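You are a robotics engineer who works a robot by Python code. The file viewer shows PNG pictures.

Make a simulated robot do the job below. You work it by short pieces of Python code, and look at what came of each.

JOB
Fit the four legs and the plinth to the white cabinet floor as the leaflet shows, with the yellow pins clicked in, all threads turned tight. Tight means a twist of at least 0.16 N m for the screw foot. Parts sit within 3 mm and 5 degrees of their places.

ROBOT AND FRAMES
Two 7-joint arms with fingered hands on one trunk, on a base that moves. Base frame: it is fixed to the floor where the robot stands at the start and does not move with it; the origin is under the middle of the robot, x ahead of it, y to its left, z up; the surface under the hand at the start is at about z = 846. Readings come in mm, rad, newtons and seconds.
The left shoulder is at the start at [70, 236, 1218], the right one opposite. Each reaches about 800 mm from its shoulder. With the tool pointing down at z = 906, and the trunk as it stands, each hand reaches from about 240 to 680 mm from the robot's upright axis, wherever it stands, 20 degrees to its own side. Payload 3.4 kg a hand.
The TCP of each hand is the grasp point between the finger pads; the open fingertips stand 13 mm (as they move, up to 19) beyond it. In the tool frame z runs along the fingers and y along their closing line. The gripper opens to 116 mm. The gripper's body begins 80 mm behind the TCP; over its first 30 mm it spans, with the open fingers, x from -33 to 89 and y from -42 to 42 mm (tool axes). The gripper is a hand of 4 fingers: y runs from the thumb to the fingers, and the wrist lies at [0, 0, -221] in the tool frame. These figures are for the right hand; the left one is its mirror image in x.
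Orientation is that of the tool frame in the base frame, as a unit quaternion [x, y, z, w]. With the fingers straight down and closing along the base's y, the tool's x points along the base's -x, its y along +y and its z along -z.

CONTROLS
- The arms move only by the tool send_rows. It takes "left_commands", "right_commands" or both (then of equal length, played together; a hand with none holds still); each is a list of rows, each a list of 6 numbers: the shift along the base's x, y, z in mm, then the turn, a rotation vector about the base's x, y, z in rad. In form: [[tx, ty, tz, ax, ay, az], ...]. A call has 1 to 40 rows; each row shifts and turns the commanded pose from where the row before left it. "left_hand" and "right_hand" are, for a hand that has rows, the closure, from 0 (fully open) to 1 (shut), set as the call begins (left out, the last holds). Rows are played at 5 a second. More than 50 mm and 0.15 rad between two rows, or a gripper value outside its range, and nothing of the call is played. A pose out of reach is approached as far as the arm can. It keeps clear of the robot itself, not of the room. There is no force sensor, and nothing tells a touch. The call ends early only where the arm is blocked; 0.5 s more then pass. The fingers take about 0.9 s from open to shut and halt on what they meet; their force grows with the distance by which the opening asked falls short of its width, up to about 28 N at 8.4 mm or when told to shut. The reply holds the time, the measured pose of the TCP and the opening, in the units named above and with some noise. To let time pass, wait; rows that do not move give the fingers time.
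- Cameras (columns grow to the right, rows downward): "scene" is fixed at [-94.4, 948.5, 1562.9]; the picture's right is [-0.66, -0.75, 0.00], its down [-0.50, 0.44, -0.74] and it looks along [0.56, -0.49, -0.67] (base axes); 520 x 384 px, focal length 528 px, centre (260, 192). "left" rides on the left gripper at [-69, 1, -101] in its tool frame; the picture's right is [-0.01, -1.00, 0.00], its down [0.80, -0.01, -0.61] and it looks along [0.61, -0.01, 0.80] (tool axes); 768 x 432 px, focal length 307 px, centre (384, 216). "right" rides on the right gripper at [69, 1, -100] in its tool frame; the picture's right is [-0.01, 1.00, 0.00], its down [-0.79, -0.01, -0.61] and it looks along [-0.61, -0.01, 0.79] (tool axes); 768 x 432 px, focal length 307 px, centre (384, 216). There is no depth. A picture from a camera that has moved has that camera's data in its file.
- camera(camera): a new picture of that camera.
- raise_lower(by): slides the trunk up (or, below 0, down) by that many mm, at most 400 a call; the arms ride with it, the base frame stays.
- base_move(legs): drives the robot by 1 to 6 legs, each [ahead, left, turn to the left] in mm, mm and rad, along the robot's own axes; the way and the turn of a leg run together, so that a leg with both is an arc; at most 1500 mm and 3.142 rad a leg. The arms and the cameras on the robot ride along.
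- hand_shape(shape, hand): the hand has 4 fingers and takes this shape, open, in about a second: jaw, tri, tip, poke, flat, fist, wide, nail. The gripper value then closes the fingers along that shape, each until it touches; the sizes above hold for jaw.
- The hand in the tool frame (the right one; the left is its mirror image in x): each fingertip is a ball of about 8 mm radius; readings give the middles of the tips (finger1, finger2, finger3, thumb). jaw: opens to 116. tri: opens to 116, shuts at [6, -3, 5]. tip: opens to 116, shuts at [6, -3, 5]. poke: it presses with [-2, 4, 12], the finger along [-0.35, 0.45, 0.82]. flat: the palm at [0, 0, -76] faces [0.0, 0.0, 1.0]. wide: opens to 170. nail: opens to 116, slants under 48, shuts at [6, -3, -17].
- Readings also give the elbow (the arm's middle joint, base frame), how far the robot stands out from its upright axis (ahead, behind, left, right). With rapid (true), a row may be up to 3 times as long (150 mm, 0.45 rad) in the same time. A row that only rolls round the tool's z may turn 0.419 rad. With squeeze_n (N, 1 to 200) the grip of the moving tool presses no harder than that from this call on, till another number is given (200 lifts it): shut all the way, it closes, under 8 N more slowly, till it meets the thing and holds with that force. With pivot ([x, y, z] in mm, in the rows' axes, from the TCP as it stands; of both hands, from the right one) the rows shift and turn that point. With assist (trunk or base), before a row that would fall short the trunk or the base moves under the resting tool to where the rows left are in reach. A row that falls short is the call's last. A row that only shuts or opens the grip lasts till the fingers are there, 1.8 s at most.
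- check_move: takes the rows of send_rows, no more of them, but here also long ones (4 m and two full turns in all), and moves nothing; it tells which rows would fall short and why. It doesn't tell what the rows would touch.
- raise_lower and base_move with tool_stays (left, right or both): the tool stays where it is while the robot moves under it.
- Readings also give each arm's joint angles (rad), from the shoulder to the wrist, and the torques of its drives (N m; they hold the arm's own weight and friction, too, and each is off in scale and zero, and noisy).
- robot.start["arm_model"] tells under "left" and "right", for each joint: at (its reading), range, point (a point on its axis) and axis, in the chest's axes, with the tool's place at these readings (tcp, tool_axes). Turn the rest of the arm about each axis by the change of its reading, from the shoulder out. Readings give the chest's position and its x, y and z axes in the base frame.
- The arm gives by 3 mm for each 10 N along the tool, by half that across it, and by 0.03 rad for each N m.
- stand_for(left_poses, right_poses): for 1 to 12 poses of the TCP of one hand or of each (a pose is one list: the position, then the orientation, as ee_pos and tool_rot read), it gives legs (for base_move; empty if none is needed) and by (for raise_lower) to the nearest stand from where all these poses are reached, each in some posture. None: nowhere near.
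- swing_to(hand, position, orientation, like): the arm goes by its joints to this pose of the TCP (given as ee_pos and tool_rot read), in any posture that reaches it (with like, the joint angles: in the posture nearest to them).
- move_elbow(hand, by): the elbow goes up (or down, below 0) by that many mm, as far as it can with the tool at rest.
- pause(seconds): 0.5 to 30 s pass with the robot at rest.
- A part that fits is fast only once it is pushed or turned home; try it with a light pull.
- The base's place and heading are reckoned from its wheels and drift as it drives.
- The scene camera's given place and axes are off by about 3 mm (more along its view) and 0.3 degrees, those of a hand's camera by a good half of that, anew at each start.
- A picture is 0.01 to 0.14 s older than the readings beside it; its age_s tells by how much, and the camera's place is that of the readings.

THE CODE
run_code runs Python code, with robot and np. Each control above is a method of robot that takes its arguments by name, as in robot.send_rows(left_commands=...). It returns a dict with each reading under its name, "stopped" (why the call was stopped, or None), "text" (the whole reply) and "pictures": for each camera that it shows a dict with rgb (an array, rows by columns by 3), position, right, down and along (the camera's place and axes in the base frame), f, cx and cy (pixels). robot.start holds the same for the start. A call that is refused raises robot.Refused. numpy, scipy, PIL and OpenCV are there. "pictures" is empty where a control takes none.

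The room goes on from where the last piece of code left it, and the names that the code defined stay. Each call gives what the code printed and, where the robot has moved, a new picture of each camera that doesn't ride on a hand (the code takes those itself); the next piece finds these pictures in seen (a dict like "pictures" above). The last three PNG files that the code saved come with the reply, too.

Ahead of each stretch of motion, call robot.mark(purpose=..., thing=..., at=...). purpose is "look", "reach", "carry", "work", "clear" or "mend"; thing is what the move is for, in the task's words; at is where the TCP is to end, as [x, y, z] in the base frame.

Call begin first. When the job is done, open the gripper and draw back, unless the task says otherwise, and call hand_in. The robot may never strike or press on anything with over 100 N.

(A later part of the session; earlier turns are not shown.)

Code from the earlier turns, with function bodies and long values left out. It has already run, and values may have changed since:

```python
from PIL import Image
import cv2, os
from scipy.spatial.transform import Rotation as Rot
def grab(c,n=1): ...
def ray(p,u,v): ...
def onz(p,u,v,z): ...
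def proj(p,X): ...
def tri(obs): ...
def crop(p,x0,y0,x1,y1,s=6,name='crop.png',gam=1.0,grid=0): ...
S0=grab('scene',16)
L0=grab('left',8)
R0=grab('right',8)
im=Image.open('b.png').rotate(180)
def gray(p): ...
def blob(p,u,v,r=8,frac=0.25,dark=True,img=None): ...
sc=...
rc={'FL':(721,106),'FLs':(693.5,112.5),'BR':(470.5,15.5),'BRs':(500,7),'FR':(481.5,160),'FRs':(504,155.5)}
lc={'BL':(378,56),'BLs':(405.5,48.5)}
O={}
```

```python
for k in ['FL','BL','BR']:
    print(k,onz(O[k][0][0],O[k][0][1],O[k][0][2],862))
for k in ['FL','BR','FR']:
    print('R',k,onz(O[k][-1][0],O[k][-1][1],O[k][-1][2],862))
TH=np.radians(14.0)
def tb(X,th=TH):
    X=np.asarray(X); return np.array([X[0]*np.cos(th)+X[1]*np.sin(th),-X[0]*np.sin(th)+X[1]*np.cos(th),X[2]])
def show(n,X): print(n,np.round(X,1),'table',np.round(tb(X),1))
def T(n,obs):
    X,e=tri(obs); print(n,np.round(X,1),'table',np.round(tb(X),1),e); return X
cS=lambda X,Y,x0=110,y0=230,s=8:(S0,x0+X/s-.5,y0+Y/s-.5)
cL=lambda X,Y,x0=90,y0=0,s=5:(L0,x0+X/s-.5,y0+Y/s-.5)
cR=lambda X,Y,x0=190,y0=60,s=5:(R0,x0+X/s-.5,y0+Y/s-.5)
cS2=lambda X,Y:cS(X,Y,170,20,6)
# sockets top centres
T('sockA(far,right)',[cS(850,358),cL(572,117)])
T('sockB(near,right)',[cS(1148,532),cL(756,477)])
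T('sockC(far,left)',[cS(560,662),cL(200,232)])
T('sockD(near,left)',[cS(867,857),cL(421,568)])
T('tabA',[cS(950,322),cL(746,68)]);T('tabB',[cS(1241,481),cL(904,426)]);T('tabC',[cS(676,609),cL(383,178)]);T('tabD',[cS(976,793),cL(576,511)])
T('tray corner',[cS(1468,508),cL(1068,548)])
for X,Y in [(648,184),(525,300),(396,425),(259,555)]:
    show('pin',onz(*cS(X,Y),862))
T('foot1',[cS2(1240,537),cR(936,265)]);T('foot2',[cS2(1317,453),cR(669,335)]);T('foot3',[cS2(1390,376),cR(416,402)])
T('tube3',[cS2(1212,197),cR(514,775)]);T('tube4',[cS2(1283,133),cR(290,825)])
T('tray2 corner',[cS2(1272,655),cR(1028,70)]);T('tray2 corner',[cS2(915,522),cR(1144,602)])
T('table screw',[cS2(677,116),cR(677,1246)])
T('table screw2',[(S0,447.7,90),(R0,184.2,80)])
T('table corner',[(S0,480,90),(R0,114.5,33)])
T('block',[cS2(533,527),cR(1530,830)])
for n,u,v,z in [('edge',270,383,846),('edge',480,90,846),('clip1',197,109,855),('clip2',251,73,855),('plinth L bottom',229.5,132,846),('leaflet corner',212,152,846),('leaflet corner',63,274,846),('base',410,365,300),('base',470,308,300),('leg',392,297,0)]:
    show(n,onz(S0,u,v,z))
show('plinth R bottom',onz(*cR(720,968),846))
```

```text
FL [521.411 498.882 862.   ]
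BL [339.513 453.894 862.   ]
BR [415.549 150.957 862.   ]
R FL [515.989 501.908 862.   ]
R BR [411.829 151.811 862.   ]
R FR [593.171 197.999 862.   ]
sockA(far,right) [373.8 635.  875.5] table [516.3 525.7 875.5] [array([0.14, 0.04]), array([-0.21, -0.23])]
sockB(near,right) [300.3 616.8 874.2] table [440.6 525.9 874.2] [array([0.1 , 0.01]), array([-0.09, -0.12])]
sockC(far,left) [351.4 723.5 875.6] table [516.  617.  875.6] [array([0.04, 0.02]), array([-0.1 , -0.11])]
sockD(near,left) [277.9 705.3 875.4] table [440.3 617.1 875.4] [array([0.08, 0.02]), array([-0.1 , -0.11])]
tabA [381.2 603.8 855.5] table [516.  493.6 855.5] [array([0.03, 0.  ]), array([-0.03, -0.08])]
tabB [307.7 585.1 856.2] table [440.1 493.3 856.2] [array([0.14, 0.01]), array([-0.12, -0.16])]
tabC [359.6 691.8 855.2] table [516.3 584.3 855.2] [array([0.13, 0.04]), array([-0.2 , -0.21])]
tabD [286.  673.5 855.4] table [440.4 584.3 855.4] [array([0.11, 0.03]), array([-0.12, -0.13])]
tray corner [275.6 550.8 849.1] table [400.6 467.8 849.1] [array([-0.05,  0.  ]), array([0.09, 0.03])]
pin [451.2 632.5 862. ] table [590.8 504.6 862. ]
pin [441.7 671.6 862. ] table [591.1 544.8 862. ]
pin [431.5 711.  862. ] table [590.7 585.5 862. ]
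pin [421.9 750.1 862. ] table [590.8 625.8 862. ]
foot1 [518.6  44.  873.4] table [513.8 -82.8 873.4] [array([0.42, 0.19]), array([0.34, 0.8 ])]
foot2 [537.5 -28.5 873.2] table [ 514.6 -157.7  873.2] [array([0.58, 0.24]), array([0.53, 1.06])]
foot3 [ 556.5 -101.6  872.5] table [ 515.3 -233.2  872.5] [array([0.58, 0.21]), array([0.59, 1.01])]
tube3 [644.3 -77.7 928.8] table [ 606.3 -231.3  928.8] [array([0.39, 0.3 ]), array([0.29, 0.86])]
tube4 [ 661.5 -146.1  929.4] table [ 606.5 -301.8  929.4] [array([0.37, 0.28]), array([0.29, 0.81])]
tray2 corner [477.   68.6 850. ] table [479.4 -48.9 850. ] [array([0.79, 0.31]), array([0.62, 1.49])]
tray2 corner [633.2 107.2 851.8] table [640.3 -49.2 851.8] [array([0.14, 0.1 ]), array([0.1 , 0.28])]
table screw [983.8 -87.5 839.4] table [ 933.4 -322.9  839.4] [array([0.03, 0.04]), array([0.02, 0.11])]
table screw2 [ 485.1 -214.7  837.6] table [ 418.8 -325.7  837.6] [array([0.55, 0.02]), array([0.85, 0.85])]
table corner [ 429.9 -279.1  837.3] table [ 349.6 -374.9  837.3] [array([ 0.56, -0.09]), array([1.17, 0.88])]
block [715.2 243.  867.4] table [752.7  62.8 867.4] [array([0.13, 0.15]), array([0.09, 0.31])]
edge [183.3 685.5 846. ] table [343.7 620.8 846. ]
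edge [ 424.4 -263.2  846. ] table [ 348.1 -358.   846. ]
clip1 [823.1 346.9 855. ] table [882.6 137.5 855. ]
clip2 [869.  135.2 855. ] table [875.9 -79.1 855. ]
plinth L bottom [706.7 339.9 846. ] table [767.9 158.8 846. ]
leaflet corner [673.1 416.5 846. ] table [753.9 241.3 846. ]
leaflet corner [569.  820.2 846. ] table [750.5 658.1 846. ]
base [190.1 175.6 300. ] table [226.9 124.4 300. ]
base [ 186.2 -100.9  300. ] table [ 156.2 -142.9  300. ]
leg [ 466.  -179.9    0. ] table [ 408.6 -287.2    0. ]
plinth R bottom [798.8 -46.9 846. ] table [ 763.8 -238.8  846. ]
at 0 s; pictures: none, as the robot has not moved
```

```python
T('led',[(S0,485,327),(L0,563.7,91)])
for n,u,v in [('wallfloor',420,283),('wallfloor',455,303),('wallfloor',375,268)]:
    show(n,onz(S0,u,v,0))
for n,u,v in [('wallfloorL',620,190),('wallfloorL',600,100),('wallfloorL',650,270)]:
    show(n,onz(L0,u,v,0))
show('table far corner',onz(R0,311,321,840)); show('table far corner',onz(S0,280,29.5,840))
# wall corner vertical line: azimuth
for u,v in [(311,322),(302,360),(293,402)]:
    d=ray(R0,u,v); print('corner az',tb(d)[:2]/np.linalg.norm(d[:2]), tb(R0['position']))
for u,v in [(280,28),(278.5,2)]:
    d=ray(S0,u,v); print('corner az S',tb(d)[:2]/np.linalg.norm(d[:2]), tb(S0['position']))
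P=[robot.camera(camera='left')['pictures']['left'] for i in range(8)]
print(np.array([p['position'] for p in P])); print(np.array([p['along'] for p in P])*1000)
crop(L0,420,60,720,380,s=4,name='a.png',gam=0.6,grid=20)
crop(S0,330,180,520,384,s=6,name='b.png',gam=0.5,grid=20)
print(robot.camera(camera='left')['text'])
```

```text
led [ 135.6 -134.8  228.2] table [  98.9 -163.6  228.2] [array([ 0.12, -0.02]), array([-0.03, -0.04])]
wallfloor [ 437.4 -308.9   -0. ] table [ 349.7 -405.5   -0. ]
wallfloor [ 300.3 -328.7    0. ] table [ 211.9 -391.6    0. ]
wallfloor [ 593.9 -239.3    0. ] table [ 518.4 -375.9    0. ]
wallfloorL [-381.2 -705.     0. ] table [-540.5 -591.9    0. ]
wallfloorL [  41.3 -421.9    0. ] table [ -62.  -419.4    0. ]
wallfloorL [ -940.3 -1153.      0. ] table [-1191.3  -891.2     0. ]
table far corner [1030.6 -126.8  840. ] table [ 969.3 -372.3  840. ]
table far corner [1034.8 -125.1  840. ] table [ 973.8 -371.7  840. ]
corner az [ 0.87  -0.494] [ 383.668  -39.388 1277.2  ]
corner az [ 0.869 -0.496] [ 383.668  -39.388 1277.2  ]
corner az [ 0.869 -0.495] [ 383.668  -39.388 1277.2  ]
corner az S [ 0.537 -0.844] [ 137.867  943.163 1562.9  ]
corner az S [ 0.54  -0.842] [ 137.867  943.163 1562.9  ]
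[[ 410.8  446.3 1255.6]
 [ 410.8  446.3 1255.6]
 [ 410.8  446.3 1255.6]
 [ 410.8  446.3 1255.6]
 [ 410.8  446.3 1255.6]
 [ 410.8  446.3 1255.6]
 [ 410.8  446.3 1255.6]
 [ 410.8  446.3 1255.6]]
[[-607.9   -7.2 -794. ]
 [-607.9   -7.2 -794. ]
 [-607.9   -7.2 -794. ]
 [-607.9   -7.2 -794. ]
 [-607.9   -7.2 -794. ]
 [-607.9   -7.2 -794. ]
 [-607.9   -7.2 -794. ]
 [-607.9   -7.2 -794. ]]
taken
at 0 s; pictures: a.png, b.png
```

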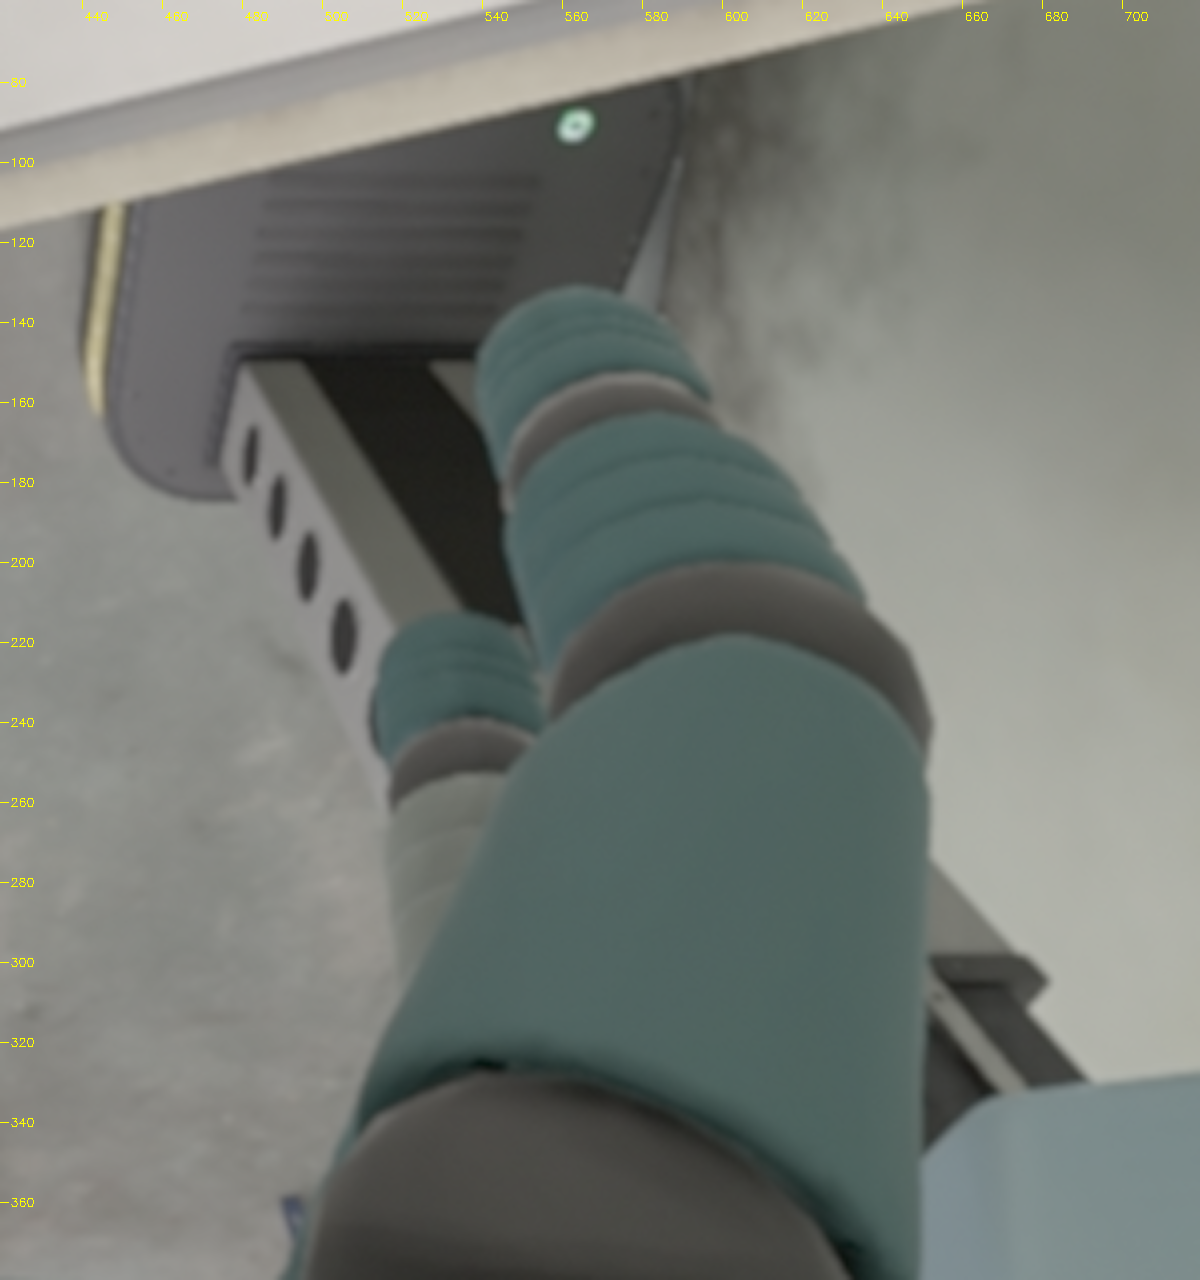

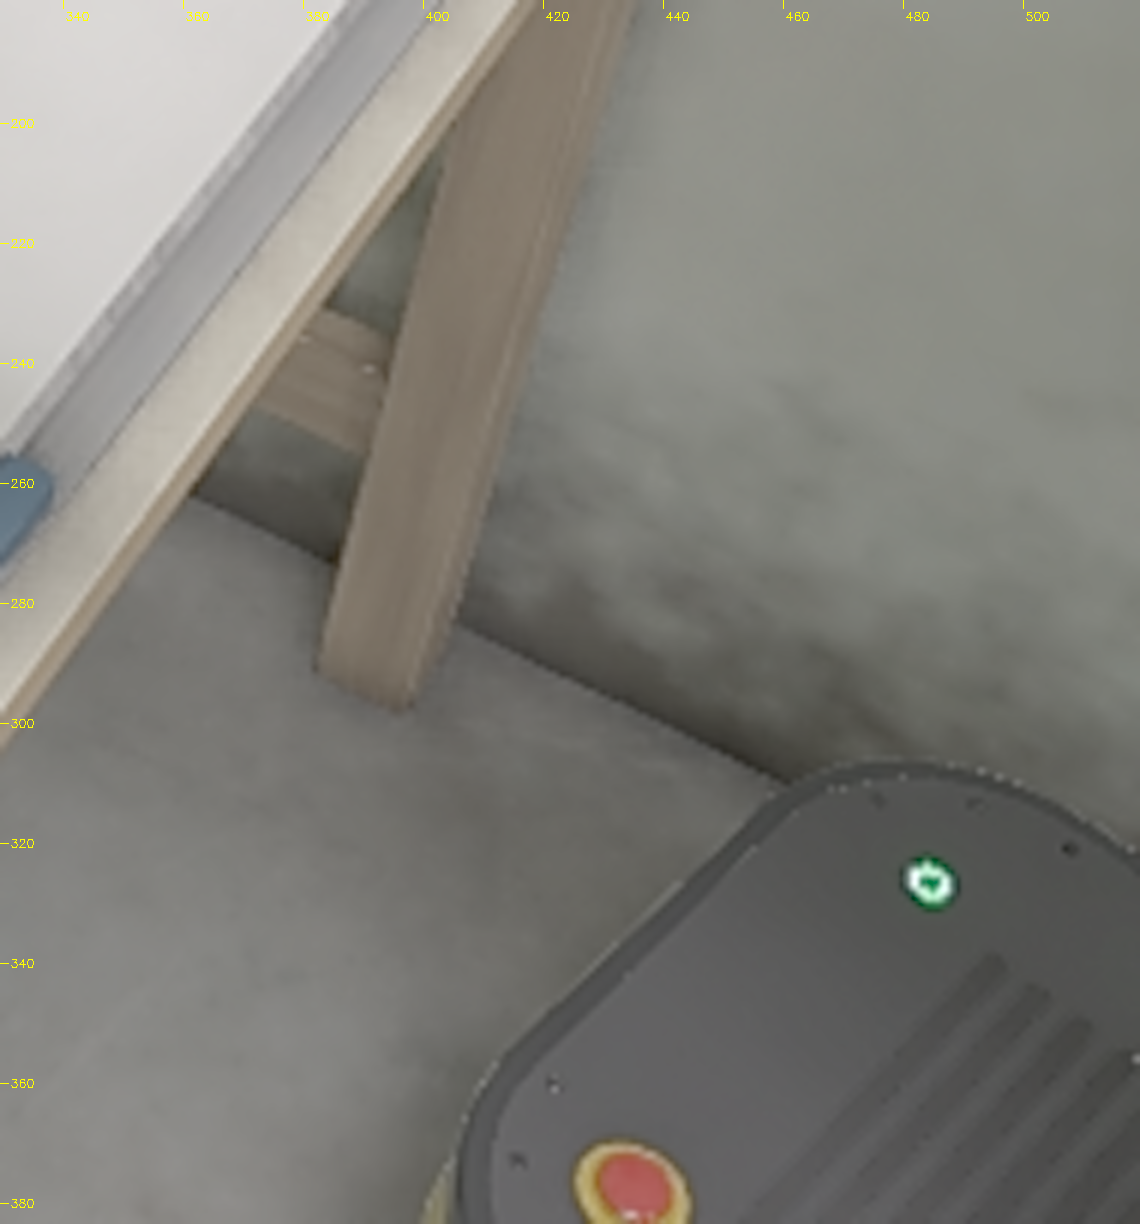

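```python
AM=robot.start['arm_model']
def fk(side,q):
    m=AM[side]; Rm=np.eye(3); t=np.zeros(3); pts=[];axs=[]
    for i in range(7):
        a=np.array(m['axis'][i]);a/=np.linalg.norm(a);p=np.array(m['point'][i])
        pts.append(Rm@p+t);axs.append(Rm@a)
        Ri=Rot.from_rotvec(a*(q[i]-m['at'][i])).as_matrix()
        t=Rm@(p-Ri@p)+t; Rm=Rm@Ri
    return Rm@np.array(m['tcp'])+t, Rm@np.array(m['tool_axes']).T, np.array(pts), np.array(axs)
def Rz(a): return Rot.from_rotvec([0,0,a]).as_matrix()
RD=np.diag([-1.,1,-1])
def Rcam(side,az):
    # tool down, with the hand camera standing out toward azimuth az (rad, base frame)
    return Rz(az if side=='left' else az-np.pi)@RD
for s in ['left','right']:
    p,R_,pts,_=fk(s,AM[s]['at']); print(s,np.linalg.norm(pts[3]-pts[1]),np.linalg.norm(pts[5]-pts[3]),np.linalg.norm(p-pts[5]))
def W(a,b,z=0,th=None):
    th=TH if th is None else th
    return np.array([a*np.cos(th)-b*np.sin(th),a*np.sin(th)+b*np.cos(th),z])
def pose(side,a,b,z,azdeg):
    return list(W(a,b,z))+list(Rot.from_matrix(Rcam(side,np.radians(azdeg)+TH)).as_quat())
lp=[pose('left',*x) for x in [(440,617,865,-90),(591,626,858,90),(626,358,875,-90),(440,358,875,-90),(440,47,875,90),(626,47,875,90),(626,47,940,90),(440,47,940,90)]]
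r=robot.stand_for(left_poses=lp); print(r['text'])
rp=[pose('right',*x) for x in [(606,-305,915,180),(514,-308,868,180),(626,358,940,180),(440,358,940,180),(440,47,940,180),(626,47,940,180),(440,358,1040,180),(626,358,1040,180)]]
r=robot.stand_for(right_poses=rp); print(r['text'])
r=robot.stand_for(right_poses=rp+[pose('right',880,-79,850,180),pose('right',882,137,850,180)]); print(r['text'])
r=robot.stand_for(left_poses=lp,right_poses=rp); print(r['text'])
```

```text
left 275.00739990043905 304.8811735742304 221.40191959420767
right 275.04486906684883 304.8321013279277 221.4020099276427
legs: [[225.0, 150.0, 0.0]]
by: 100.0
legs: [[225.0, 300.0, 0.0], [0.0, 0.0, 0.524]]
by: 200.0
legs: [[225.0, 225.0, 0.0], [0.0, 0.0, 1.047]]
by: 200.0
legs: None
by: None
at 0 s; pictures: scene
```

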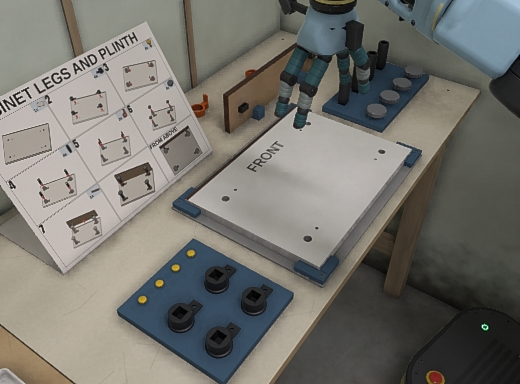

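```python
from scipy.optimize import least_squares
def ik(side,p,Rm,q0,marg=0.06):
    rg=np.array(AM[side]['range']); lo=rg[:,0]+marg; hi=rg[:,1]-marg
    lo[3]=0.35; lo[6]=-10; hi[6]=10
    q=np.clip(q0,lo,hi)
    for it in range(60):
        pp,RR,pts,axs=fk(side,q)
        e=np.r_[p-pp,200*Rot.from_matrix(Rm@RR.T).as_rotvec()]
        if np.linalg.norm(e)<0.2: break
        J=np.r_[np.cross(axs,pp-pts).T,200*axs.T]
        free=np.ones(7,bool)
        for k in range(3):
            Jf=J*free
            dq=Jf.T@np.linalg.solve(Jf@Jf.T+100*np.eye(6),e)
            bad=((q<=lo+1e-6)&(dq<0))|((q>=hi-1e-6)&(dq>0))
            if not bad.any(): break
            free&=~bad
        dq*=min(1,0.4/np.abs(dq).max())
        q=np.clip(q+dq,lo,hi)
    return q,np.linalg.norm(e)
Q0={'left':np.array([0.9,0.6,-0.8,1.3,-1.0,1.2,0.]),'right':np.array([0.9,0.6,-0.8,1.3,1.0,-1.2,0.])}
def test(side,stand,pts):
    a0,b0,h,dz=stand; out=[]
    for a,b,z in pts:
        p=Rz(-np.radians(h))@np.array([a-a0,b-b0,z-1218-dz])
        q,e=ik(side,p,RD,Q0[side]); out.append(round(e))
    return out
LP=[(440,617,865),(591,626,858),(626,358,875),(440,358,875),(440,47,875),(626,47,875),(626,47,940),(440,47,940)]
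for st in [(110,110,0,0),(150,80,0,0),(180,80,0,0),(150,50,0,0),(150,100,-14,0),(180,100,-14,0),(150,150,-14,0),(150,50,0,-60),(150,80,0,-60)]:
    print('L',st,test('left',st,LP))
RP=[(606,-305,915),(514,-308,868),(626,358,940),(440,358,940),(440,47,940),(626,47,940),(440,358,1030),(626,358,1030),(606,-305,1000),(773,-40,915),(660,202,1000),(880,-79,850),(882,137,850)]
for st in [(150,300,0,0),(150,300,0,80),(180,300,0,80),(180,330,0,80),(200,330,0,80),(180,280,10,80),(230,300,0,50),(260,300,0,50)]:
    print('R',st,test('right',st,RP))
```

```text
L (110, 110, 0, 0) [0, 0, 0, 0, 0, 0, 0, 0]
L (150, 80, 0, 0) [0, 0, 0, 0, 0, 0, 0, 0]
L (180, 80, 0, 0) [0, 0, 0, 13, 0, 0, 0, 0]
L (150, 50, 0, 0) [0, 0, 0, 0, 0, 0, 0, 0]
L (150, 100, -14, 0) [0, 0, 0, 27, 0, 0, 0, 0]
L (180, 100, -14, 0) [0, 0, 0, 44, 0, 0, 0, 0]
L (150, 150, -14, 0) [0, 0, 0, 31, 0, 0, 0, 0]
L (150, 50, 0, -60) [0, 0, 0, 5, 0, 0, 0, 0]
L (150, 80, 0, -60) [0, 0, 0, 10, 0, 0, 0, 0]
R (150, 300, 0, 0) [0, 0, 0, 0, 14, 0, 0, 0, 0, 0, 0, 80, 74]
R (150, 300, 0, 80) [0, 0, 0, 0, 0, 0, 0, 0, 0, 6, 0, 98, 92]
R (180, 300, 0, 80) [0, 0, 0, 0, 10, 0, 0, 0, 0, 0, 0, 78, 71]
R (180, 330, 0, 80) [0, 0, 0, 0, 7, 0, 0, 0, 0, 0, 0, 83, 69]
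R (200, 330, 0, 80) [0, 0, 0, 0, 19, 0, 0, 0, 0, 0, 0, 69, 56]
R (180, 280, 10, 80) [0, 0, 0, 0, 34, 0, 0, 0, 0, 0, 0, 50, 44]
R (230, 300, 0, 50) [0, 0, 0, 0, 51, 0, 0, 0, 0, 0, 0, 37, 30]
R (260, 300, 0, 50) [0, 0, 0, 0, 69, 0, 0, 0, 0, 0, 0, 17, 10]
at 0 s; pictures: none, as the robot has not moved
```

```python
ST=dict(robot.start)
def cur(side):
    return np.array(ST[side+'_ee_pos'],float),Rot.from_quat(ST[side+'_tool_rot']).as_matrix()
def emu(side,stand,seq,az0):
    a0,b0,h,dz=stand
    p,Rm=cur(side); rows=[]; az=az0
    for a,b,z,azn in seq:
        pn=Rz(-np.radians(h))@np.array([a-a0,b-b0,z-dz]); azn=azn-h
        d=np.radians(azn-az); 
        rows.append(list(pn-p)+[0,0,d]); p=pn; az=azn
    r=robot.check_move(**{side+'_commands':[[float(x) for x in w] for w in rows]})
    print(stand,r['text'])
seq=[(440,526,940,-90),(440,526,865,-90),(440,617,865,-90),(440,358,875,-90),(626,358,875,-90),(591,626,858,-90),(591,626,900,90),(626,47,875,90),(440,47,875,90)]
for st in [(130,100,0,0),(110,90,0,0),(150,70,0,0)]:
    emu('left',st,seq,0)
```

```text
(130, 100, 0, 0) left hand would fall short: row 3, 6 (row 3: joint 7 at its end (1 is at the shoulder); short by 10.0 mm and 0.0 rad; another posture of the arm reaches the last pose; with assist the robot looks for a place from which the rows are in reach)
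left fingertips at the last pose, as now bent (base frame): [[243.0, -35.0, 872.0], [243.0, -73.0, 872.0], [375.0, -73.0, 872.0], [375.0, -35.0, 872.0]]
(110, 90, 0, 0) left hand would fall short: row 3, 6, 7 (row 3: joint 7 at its end (1 is at the shoulder); short by 19.0 mm and 0.0 rad; another posture of the arm reaches the last pose; with assist the robot looks for a place from which the rows are in reach)
left fingertips at the last pose, as now bent (base frame): [[263.0, -25.0, 872.0], [263.0, -63.0, 872.0], [395.0, -63.0, 872.0], [395.0, -25.0, 872.0]]
(150, 70, 0, 0) left hand would fall short: row 3, 6, 7 (row 3: joint 7 at its end (1 is at the shoulder); short by 43.0 mm and 0.0 rad; another posture of the arm reaches the last pose; with assist the robot looks for a place from which the rows are in reach)
left fingertips at the last pose, as now bent (base frame): [[223.0, -5.0, 872.0], [223.0, -43.0, 872.0], [355.0, -43.0, 872.0], [355.0, -5.0, 872.0]]
at 0 s; pictures: scene
```

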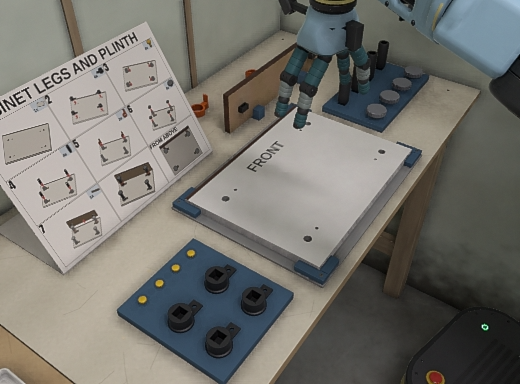

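```python
LOG=[]
def upd(r):
    for k,v in r.items():
        if k not in ('pictures','text'): ST[k]=v
    LOG.append({k:v for k,v in r.items() if k not in ('pictures',)})
    if r.get('stopped'): print('STOPPED:',r['stopped'])
    return r
def mark(purpose,thing,at): robot.mark(purpose=purpose,thing=thing,at=[float(x) for x in at])
def leg_to(a,b,hdeg=0):
    x,y,h=ST['robot x, y, heading']; d=Rz(-h)@(W(a,b)-[x,y,0]); th=TH+np.radians(hdeg)-h
    if abs(th)<1e-4: return [float(d[0]),float(d[1]),float(th)]
    M=np.array([[np.sin(th),-(1-np.cos(th))],[1-np.cos(th),np.sin(th)]])/th
    u=np.linalg.solve(M,d[:2]); return [float(u[0]),float(u[1]),float(th)]
lg=leg_to(130,100); print(lg)
mark('reach','leg sockets',W(471,546,1153))
r=upd(robot.base_move(legs=[lg])); print(r['text'])
L1=grab('left',6);R1=grab('right',6);S1=grab('scene',6)
crop(L1,0,0,768,432,s=2,name='a.png',gam=0.7);crop(R1,0,0,768,432,s=2,name='b.png',gam=0.7)
```

```text
[117.3837394050055, 115.96750009737862, 0.24634609527920615]
clock: 2.5
left_ee_pos: [327.9, 647.7, 1155.3]
left_tool_rot: [-0.12, 0.993, -0.001, -0.001]
left_grip_width: 115.7
left_shape: jaw
left_fingertips: [[-19.1, 65.6, 4.8], [19.3, 66.2, 5.3], [19.0, -65.5, 5.6], [-19.4, -65.7, 4.5]]
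left_joint angles: [0.496, 2.033, -0.258, 1.934, -1.091, 1.674, -1.358]
left_joint torques: [4.59, 7.35, 5.0, -2.36, 0.12, -0.01, 0.06]
left_elbow: [25.7, 612.8, 1332.2]
right_ee_pos: [528.2, 290.6, 1175.3]
right_tool_rot: [-0.121, 0.993, -0.002, -0.002]
right_grip_width: 115.9
right_shape: jaw
right_fingertips: [[19.2, 65.8, 4.7], [-19.2, 66.1, 5.4], [-18.9, -65.6, 5.1], [18.8, -65.9, 5.2]]
right_joint angles: [1.717, -0.031, -1.148, 1.203, 1.562, -2.012, -0.307]
right_joint torques: [14.41, 1.64, 6.33, 0.38, 0.05, 0.09, -0.07]
right_elbow: [479.0, 16.5, 1271.2]
trunk travel left (down, up): [-725.0, 215.0]
robot x, y, heading: [102.0, 128.7, 0.242]
stands out: [496.0, 263.0, 555.0, 294.0]
chest position: [105.6, 133.9, 1217.4]
chest axes: [[0.9711, 0.2386, -0.0025], [-0.2386, 0.9711, -0.0022], [0.0019, 0.0027, 1.0]]
at 2 s; pictures: scene, a.png, b.png
```

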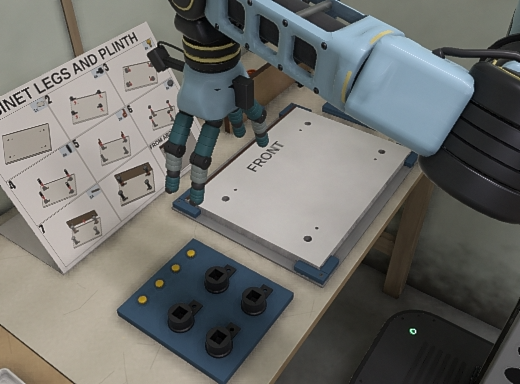

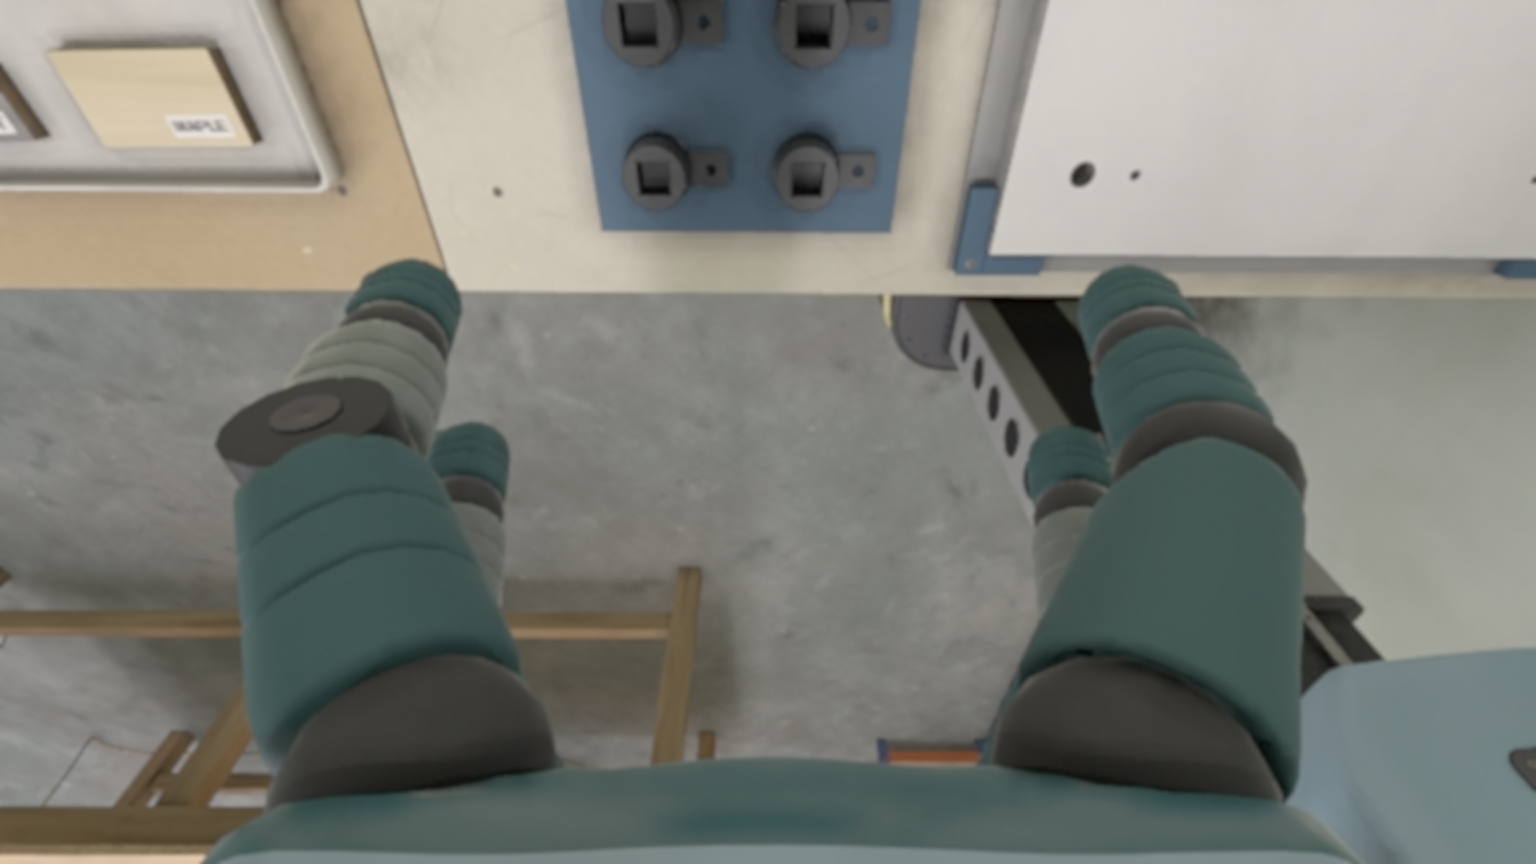

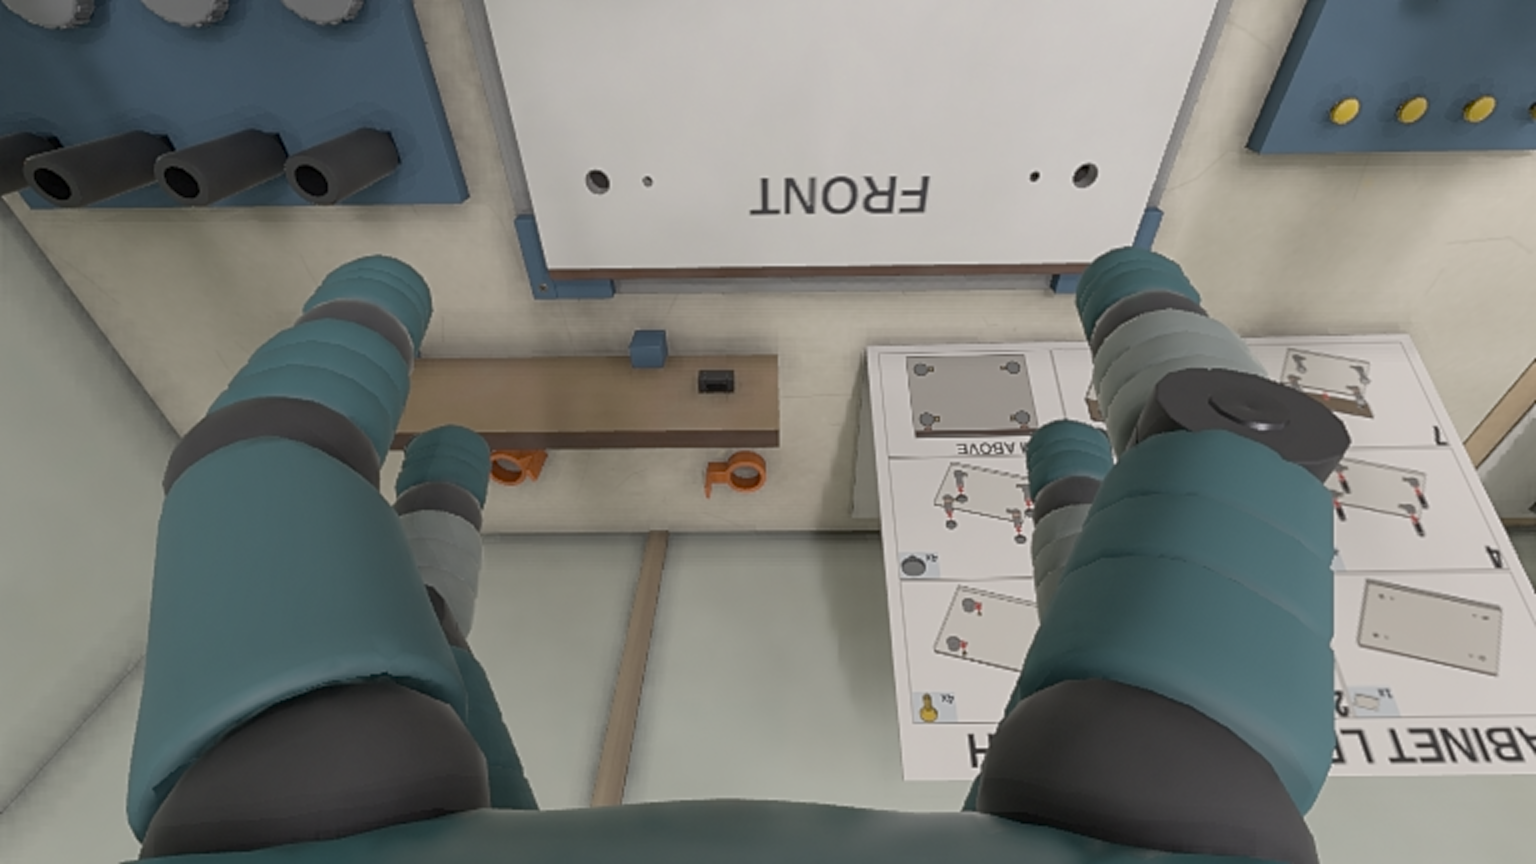

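```python
crop(R1,220,155,400,260,s=8,name='a.png',gam=0.7,grid=10)
im=crop(R1,425,160,768,392,s=5,name=None); Image.fromarray(im).rotate(180).save('b.png')
for n,u,v,z in [('FR',298.5,90.5,862),('FL',542,87.5,862),('clip1',373,234.5,852),('clip2',255,233,852)]: show(n,onz(R1,u,v,z))
for n,u,v,z in [('BL',541,87,862),('B',403.5,89.5,875.5),('D',328,89,875.5)]: show(n,onz(L1,u,v,z))
```

```text
FR [596.2 191.9 862. ] table [624.9  42.  862. ]
FL [520.5 496.  862. ] table [625.  355.3 862. ]
clip1 [822.  338.2 852. ] table [879.4 129.3 852. ]
clip2 [867.9 129.5 852. ] table [873.5 -84.3 852. ]
BL [342.2 452.2 862. ] table [441.5 356.  862. ]
B [301.5 615.9 875.5] table [441.6 524.6 875.5]
D [280.2 702.6 875.5] table [441.8 613.9 875.5]
at 2 s; pictures: a.png, b.png
```

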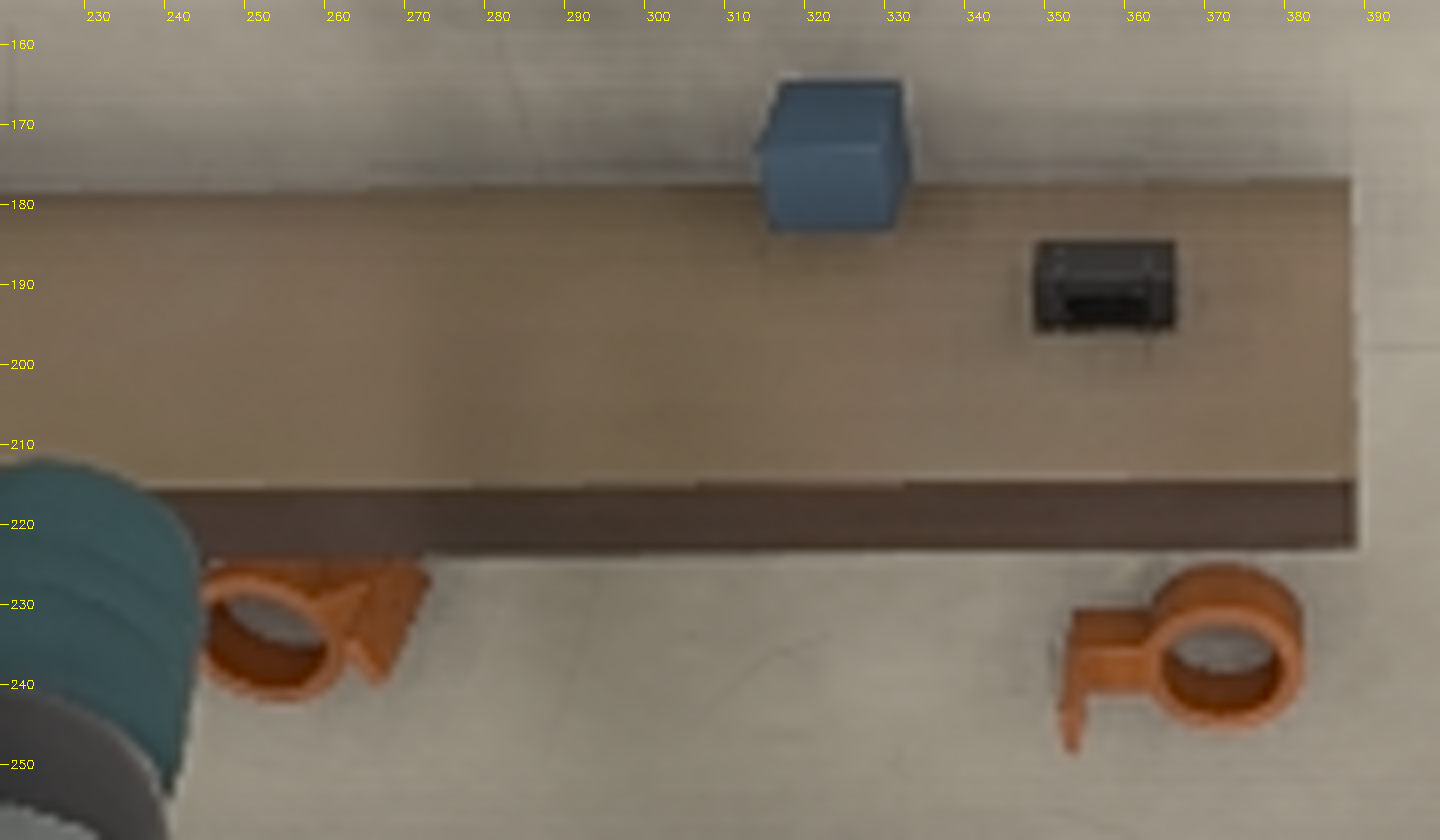

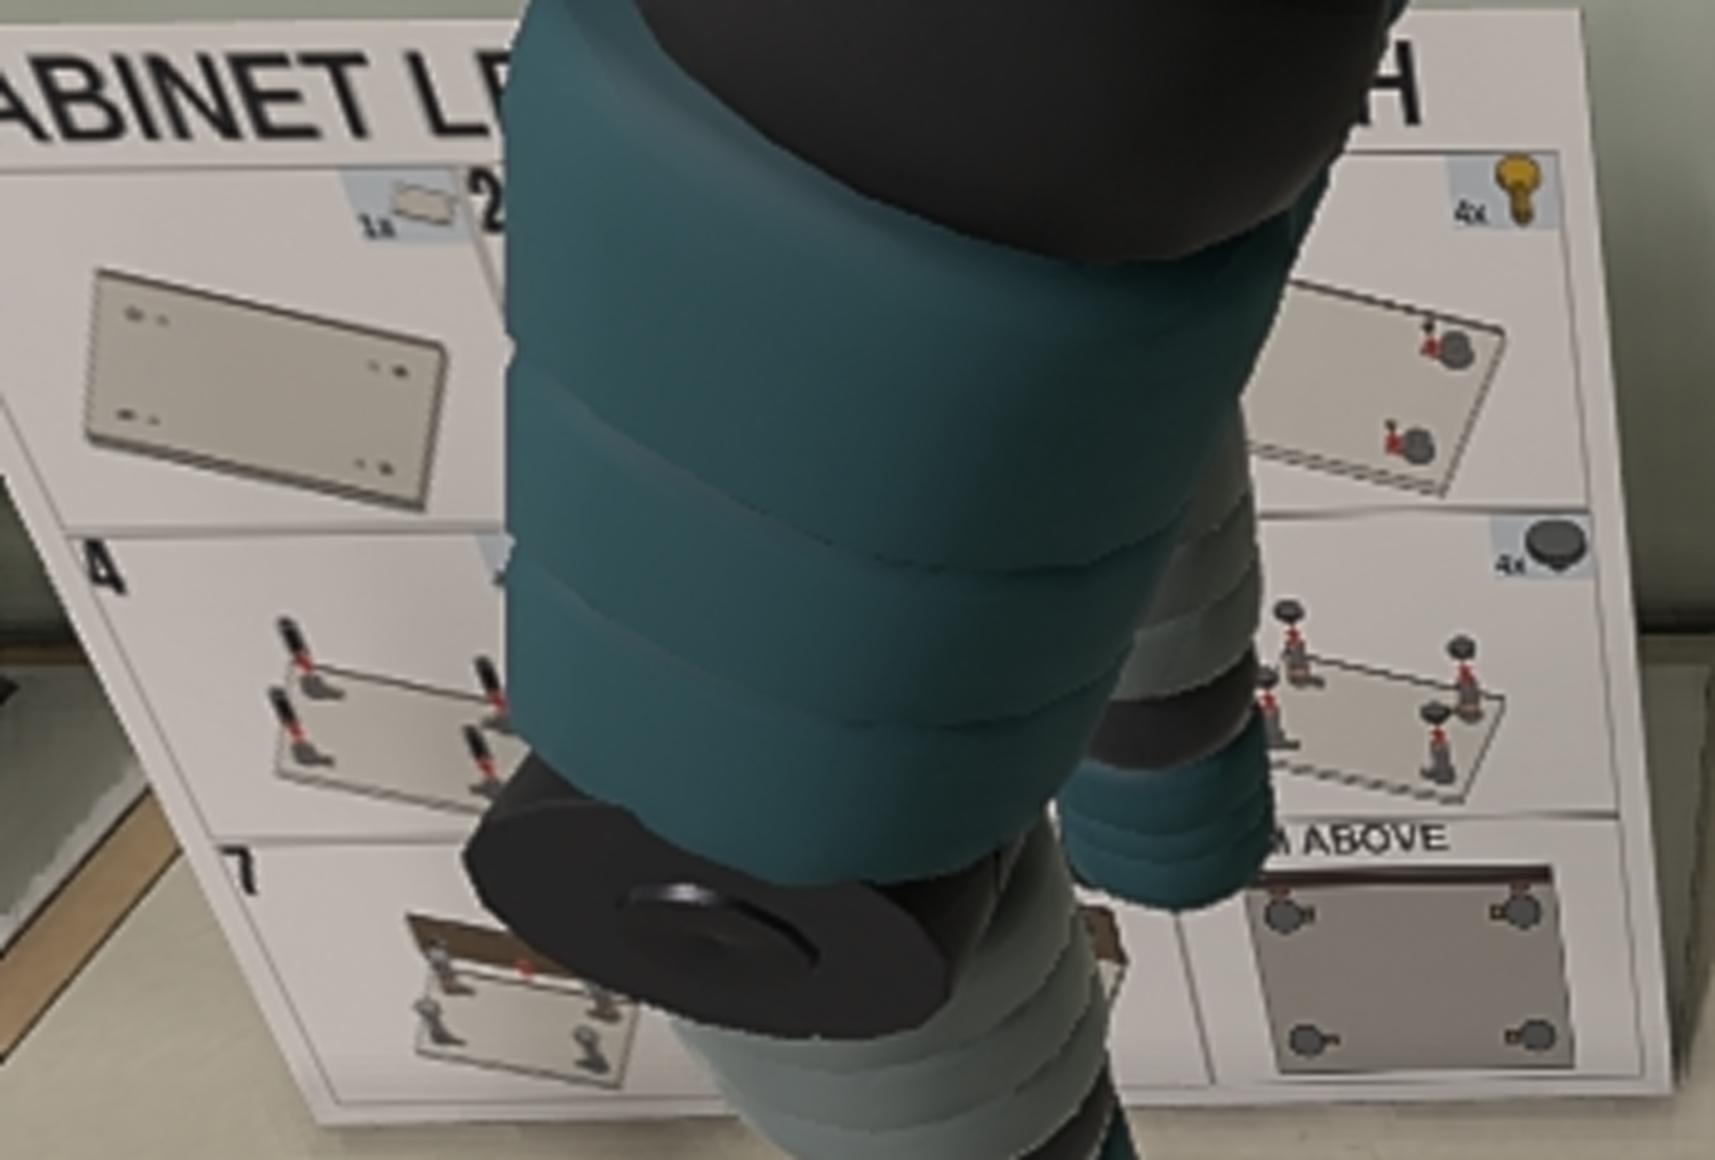

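```python
def wrap(x): return (x+np.pi)%(2*np.pi)-np.pi
RT=Rz(TH)
def meas(side):
    p,Rm=cur(side); return RT.T@p, RT.T@Rm
def azof(side,Rm):
    v=-Rm[:,0] if side=='left' else Rm[:,0]
    return np.degrees(np.arctan2(v[1],v[0]))
# commanded state in the table frame: [a,b,z,az(deg),tilt about a (deg),tilt about b (deg)]
def Rof(side,c): return Rot.from_rotvec(np.radians([c[4],c[5],0])).as_matrix()@Rcam(side,np.radians(c[3]))
CMD={}
def sync(side,aznear):
    p,Rm=meas(side); az=azof(side,Rm); az=aznear+np.degrees(wrap(np.radians(az-aznear)))
    t=np.degrees(Rot.from_matrix(Rm@Rcam(side,np.radians(az)).T).as_rotvec())
    CMD[side]=np.r_[p,az,t[0],t[1]]
def plan(c0,wps,v=220,w=38,ramp=0.5,blend=30):
    # wps: list of (state, speed or None, blend or None); returns states sampled at 0.2 s
    P=[np.array(c0,float)];V=[];B=[]
    for x in wps:
        if isinstance(x,dict): c=x['c'];vv=x.get('v',v);bb=x.get('r',blend)
        else: c=x;vv=v;bb=blend
        c=np.r_[np.array(c,float),P[-1][len(c):]]
        if np.abs(c-P[-1]).max()<1e-6: continue
        P.append(c);V.append(vv);B.append(bb)
    n=len(V)
    if n==0: return np.array([P[0]])
    Ls=[max(np.linalg.norm((P[i+1]-P[i])[:3]),1e-6) for i in range(n)]
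    fr=[min(B[i],0.5*Ls[i] if i>0 else 0.8*Ls[i],0.5*Ls[i+1] if i+1<n-1 else 0.8*Ls[i+1]) for i in range(n-1)]
    pts=[P[0]];vs=[]
    for i in range(n):
        s=P[i]+(P[i+1]-P[i])*(fr[i-1]/Ls[i] if i>0 else 0); e=P[i+1]-(P[i+1]-P[i])*(fr[i]/Ls[i] if i<n-1 else 0)
        if np.abs(e-s).max()>1e-6:
            for t in np.linspace(0,1,60)[1:]: pts.append(s+(e-s)*t);vs.append(V[i])
        if i<n-1 and fr[i]>1e-6:
            s2=P[i+1]+(P[i+2]-P[i+1])*fr[i]/Ls[i+1]
            for t in np.linspace(0,1,30)[1:]:
                pts.append((1-t)**2*e+2*t*(1-t)*P[i+1]+t*t*s2);vs.append(V[i]*(1-t)+V[i+1]*t)
    pts=np.array(pts);d=np.diff(pts,axis=0)
    dl=np.linalg.norm(d[:,:3],axis=1);da=np.linalg.norm(d[:,3:],axis=1)
    ds=np.maximum(np.maximum(dl/v,da/w),1e-9)
    lim=np.minimum(1,ds/np.maximum(dl/np.array(vs),1e-12))
    u=np.r_[0,np.minimum(lim[:-1],lim[1:]),0]; acc=1/ramp
    for i in range(len(ds)): u[i+1]=min(u[i+1],np.sqrt(u[i]**2+2*acc*ds[i]))
    for i in range(len(ds)-1,-1,-1): u[i]=min(u[i],np.sqrt(u[i+1]**2+2*acc*ds[i]))
    t=np.r_[0,np.cumsum(2*ds/np.maximum(u[1:]+u[:-1],1e-9))]
    N=max(1,int(np.ceil(t[-1]/0.2-1e-6))); tt=np.linspace(0,t[-1],N+1)
    return np.stack([np.interp(tt,t,pts[:,k]) for k in range(6)],1)
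def torows(side,S):
    rows=[]
    for i in range(len(S)-1):
        dp=RT@(S[i+1][:3]-S[i][:3]); dr=RT@Rot.from_matrix(Rof(side,S[i+1])@Rof(side,S[i]).T).as_rotvec()
        rows.append([float(x) for x in np.r_[dp,dr]])
    return rows
def report(side):
    p,Rm=meas(side); c=CMD[side]; e=np.degrees(Rot.from_matrix(Rm@Rof(side,c).T).as_rotvec())
    print(side,'cmd',np.round(c,2),'meas-cmd',np.round(p-c[:3],1),'rot',np.round(e,2),'grip',ST[side+'_grip_width'],'t',ST['clock'])
    print('   q',ST[side+'_joint angles'],'tau',ST[side+'_joint torques'])
def play(Ss,grip={},check=False,quiet=False,**kw):
    N=max(len(S) for S in Ss.values())
    Ss={s:np.r_[S,np.repeat(S[-1:],N-len(S),0)] for s,S in Ss.items()}
    if N==1: Ss={s:np.r_[S,S] for s,S in Ss.items()};N=2
    rows={s:torows(s,S) for s,S in Ss.items()}
    if check:
        r=robot.check_move(**{s+'_commands':rows[s][:40] for s in rows}); print(N-1,'rows:',r['text']); return r
    for i in range(0,N-1,40):
        a={s+'_commands':rows[s][i:i+40] for s in rows}
        a.update({s+'_hand':float(g) for s,g in grip.items()}); a.update(kw)
        r=upd(robot.send_rows(**a))
        extra=[l for l in r['text'].split('\n') if not l.startswith(('left_','right_','clock','trunk t','robot x','stands','chest'))]
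        if extra: print('TEXT:',extra)
        for s in Ss: CMD[s]=Ss[s][min(i+40,N-1)].copy()
        if r.get('stopped'): break
    if not quiet:
        for s in Ss: report(s)
    return r
def go(side,wps,grip=None,v=220,w=38,ramp=0.5,blend=30,**kw):
    return play({side:plan(CMD[side],wps,v,w,ramp,blend)},{} if grip is None else {side:grip},**kw)
def clo(width): return float(np.clip(1-width/116,0,1))
sync('left',0);sync('right',180);print(CMD)
SL=plan(CMD['left'],[[441.5,524.5,1000,-50,0,0],[441.5,524.5,930,-70,0,0]],blend=50)
SR=plan(CMD['right'],[[500,-170,1100,180,0,0]])
play({'left':SL,'right':SR},check=True)
```

```text
{'left': array([ 474.853,  549.134, 1155.3  ,   -0.219,   -0.1  ,    0.128]), 'right': array([ 582.813,  154.185, 1175.3  ,  179.894,   -0.199,    0.256])}
12 rows: every row is in reach
left fingertips at the last pose, as now bent (base frame): [[365.0, 634.0, 925.0], [344.0, 666.0, 925.0], [235.0, 592.0, 925.0], [256.0, 561.0, 925.0]]
right fingertips at the last pose, as now bent (base frame): [[491.0, 14.0, 1097.0], [528.0, 23.0, 1097.0], [560.0, -105.0, 1097.0], [523.0, -114.0, 1097.0]]
at 2 s; pictures: scene
```

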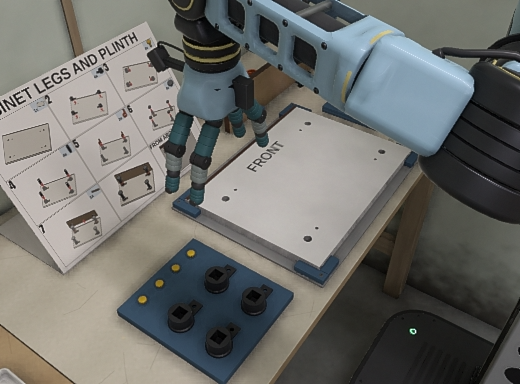

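```python
SR=plan(CMD['right'],[[625,-115,1120,180,0,0]],v=170)
mark('reach','leg socket',W(441.5,524.5,930))
play({'left':SL,'right':SR},grip={'left':clo(50),'right':clo(50)})
print(tb(ST['right_elbow']),tb(ST['left_elbow']),ST['stands out'],ST['left_fingertips'],ST['chest position'])
L2=grab('left',6);R2=grab('right',4)
crop(L2,0,0,768,432,s=2,name='a.png',gam=0.7);crop(R2,0,0,768,432,s=2,name='b.png',gam=0.7)
```

```text
TEXT: ["left joints allow a turn about the tool's z of: [0.524, -5.411]", "right joints allow a turn about the tool's z of: [3.665, -2.269]"]
left cmd [441.5 524.5 930.  -70.    0.    0. ] meas-cmd [-1.7 -2.5 -0.2] rot [ 0.01 -0.16 -0.05] grip 49.7 t 6.2
   q [0.546, 1.934, -0.958, 2.236, -1.552, 1.082, -2.382] tau [4.34, 7.61, 4.56, -0.36, 0.12, 0.06, -0.01]
right cmd [ 625. -115. 1120.  180.    0.    0.] meas-cmd [-1.2 -3.5  2.1] rot [ 0.21 -0.14 -0.22] grip 50.4 t 6.2
   q [1.751, 0.822, -1.429, 1.632, 1.712, -1.827, -0.735] tau [13.03, 0.14, 6.83, 0.38, 0.05, 0.09, -0.12]
[ 402.445 -316.254 1263.5  ] [ 178.464  602.935 1293.8  ] [542.0, 263.0, 568.0, 485.0] [[-19.4, 32.3, 3.9], [19.0, 32.9, 4.6], [19.1, -33.4, 5.1], [-19.0, -32.9, 5.2]] [104.6, 133.5, 1221.4]
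at 6 s; pictures: scene, a.png, b.png
```

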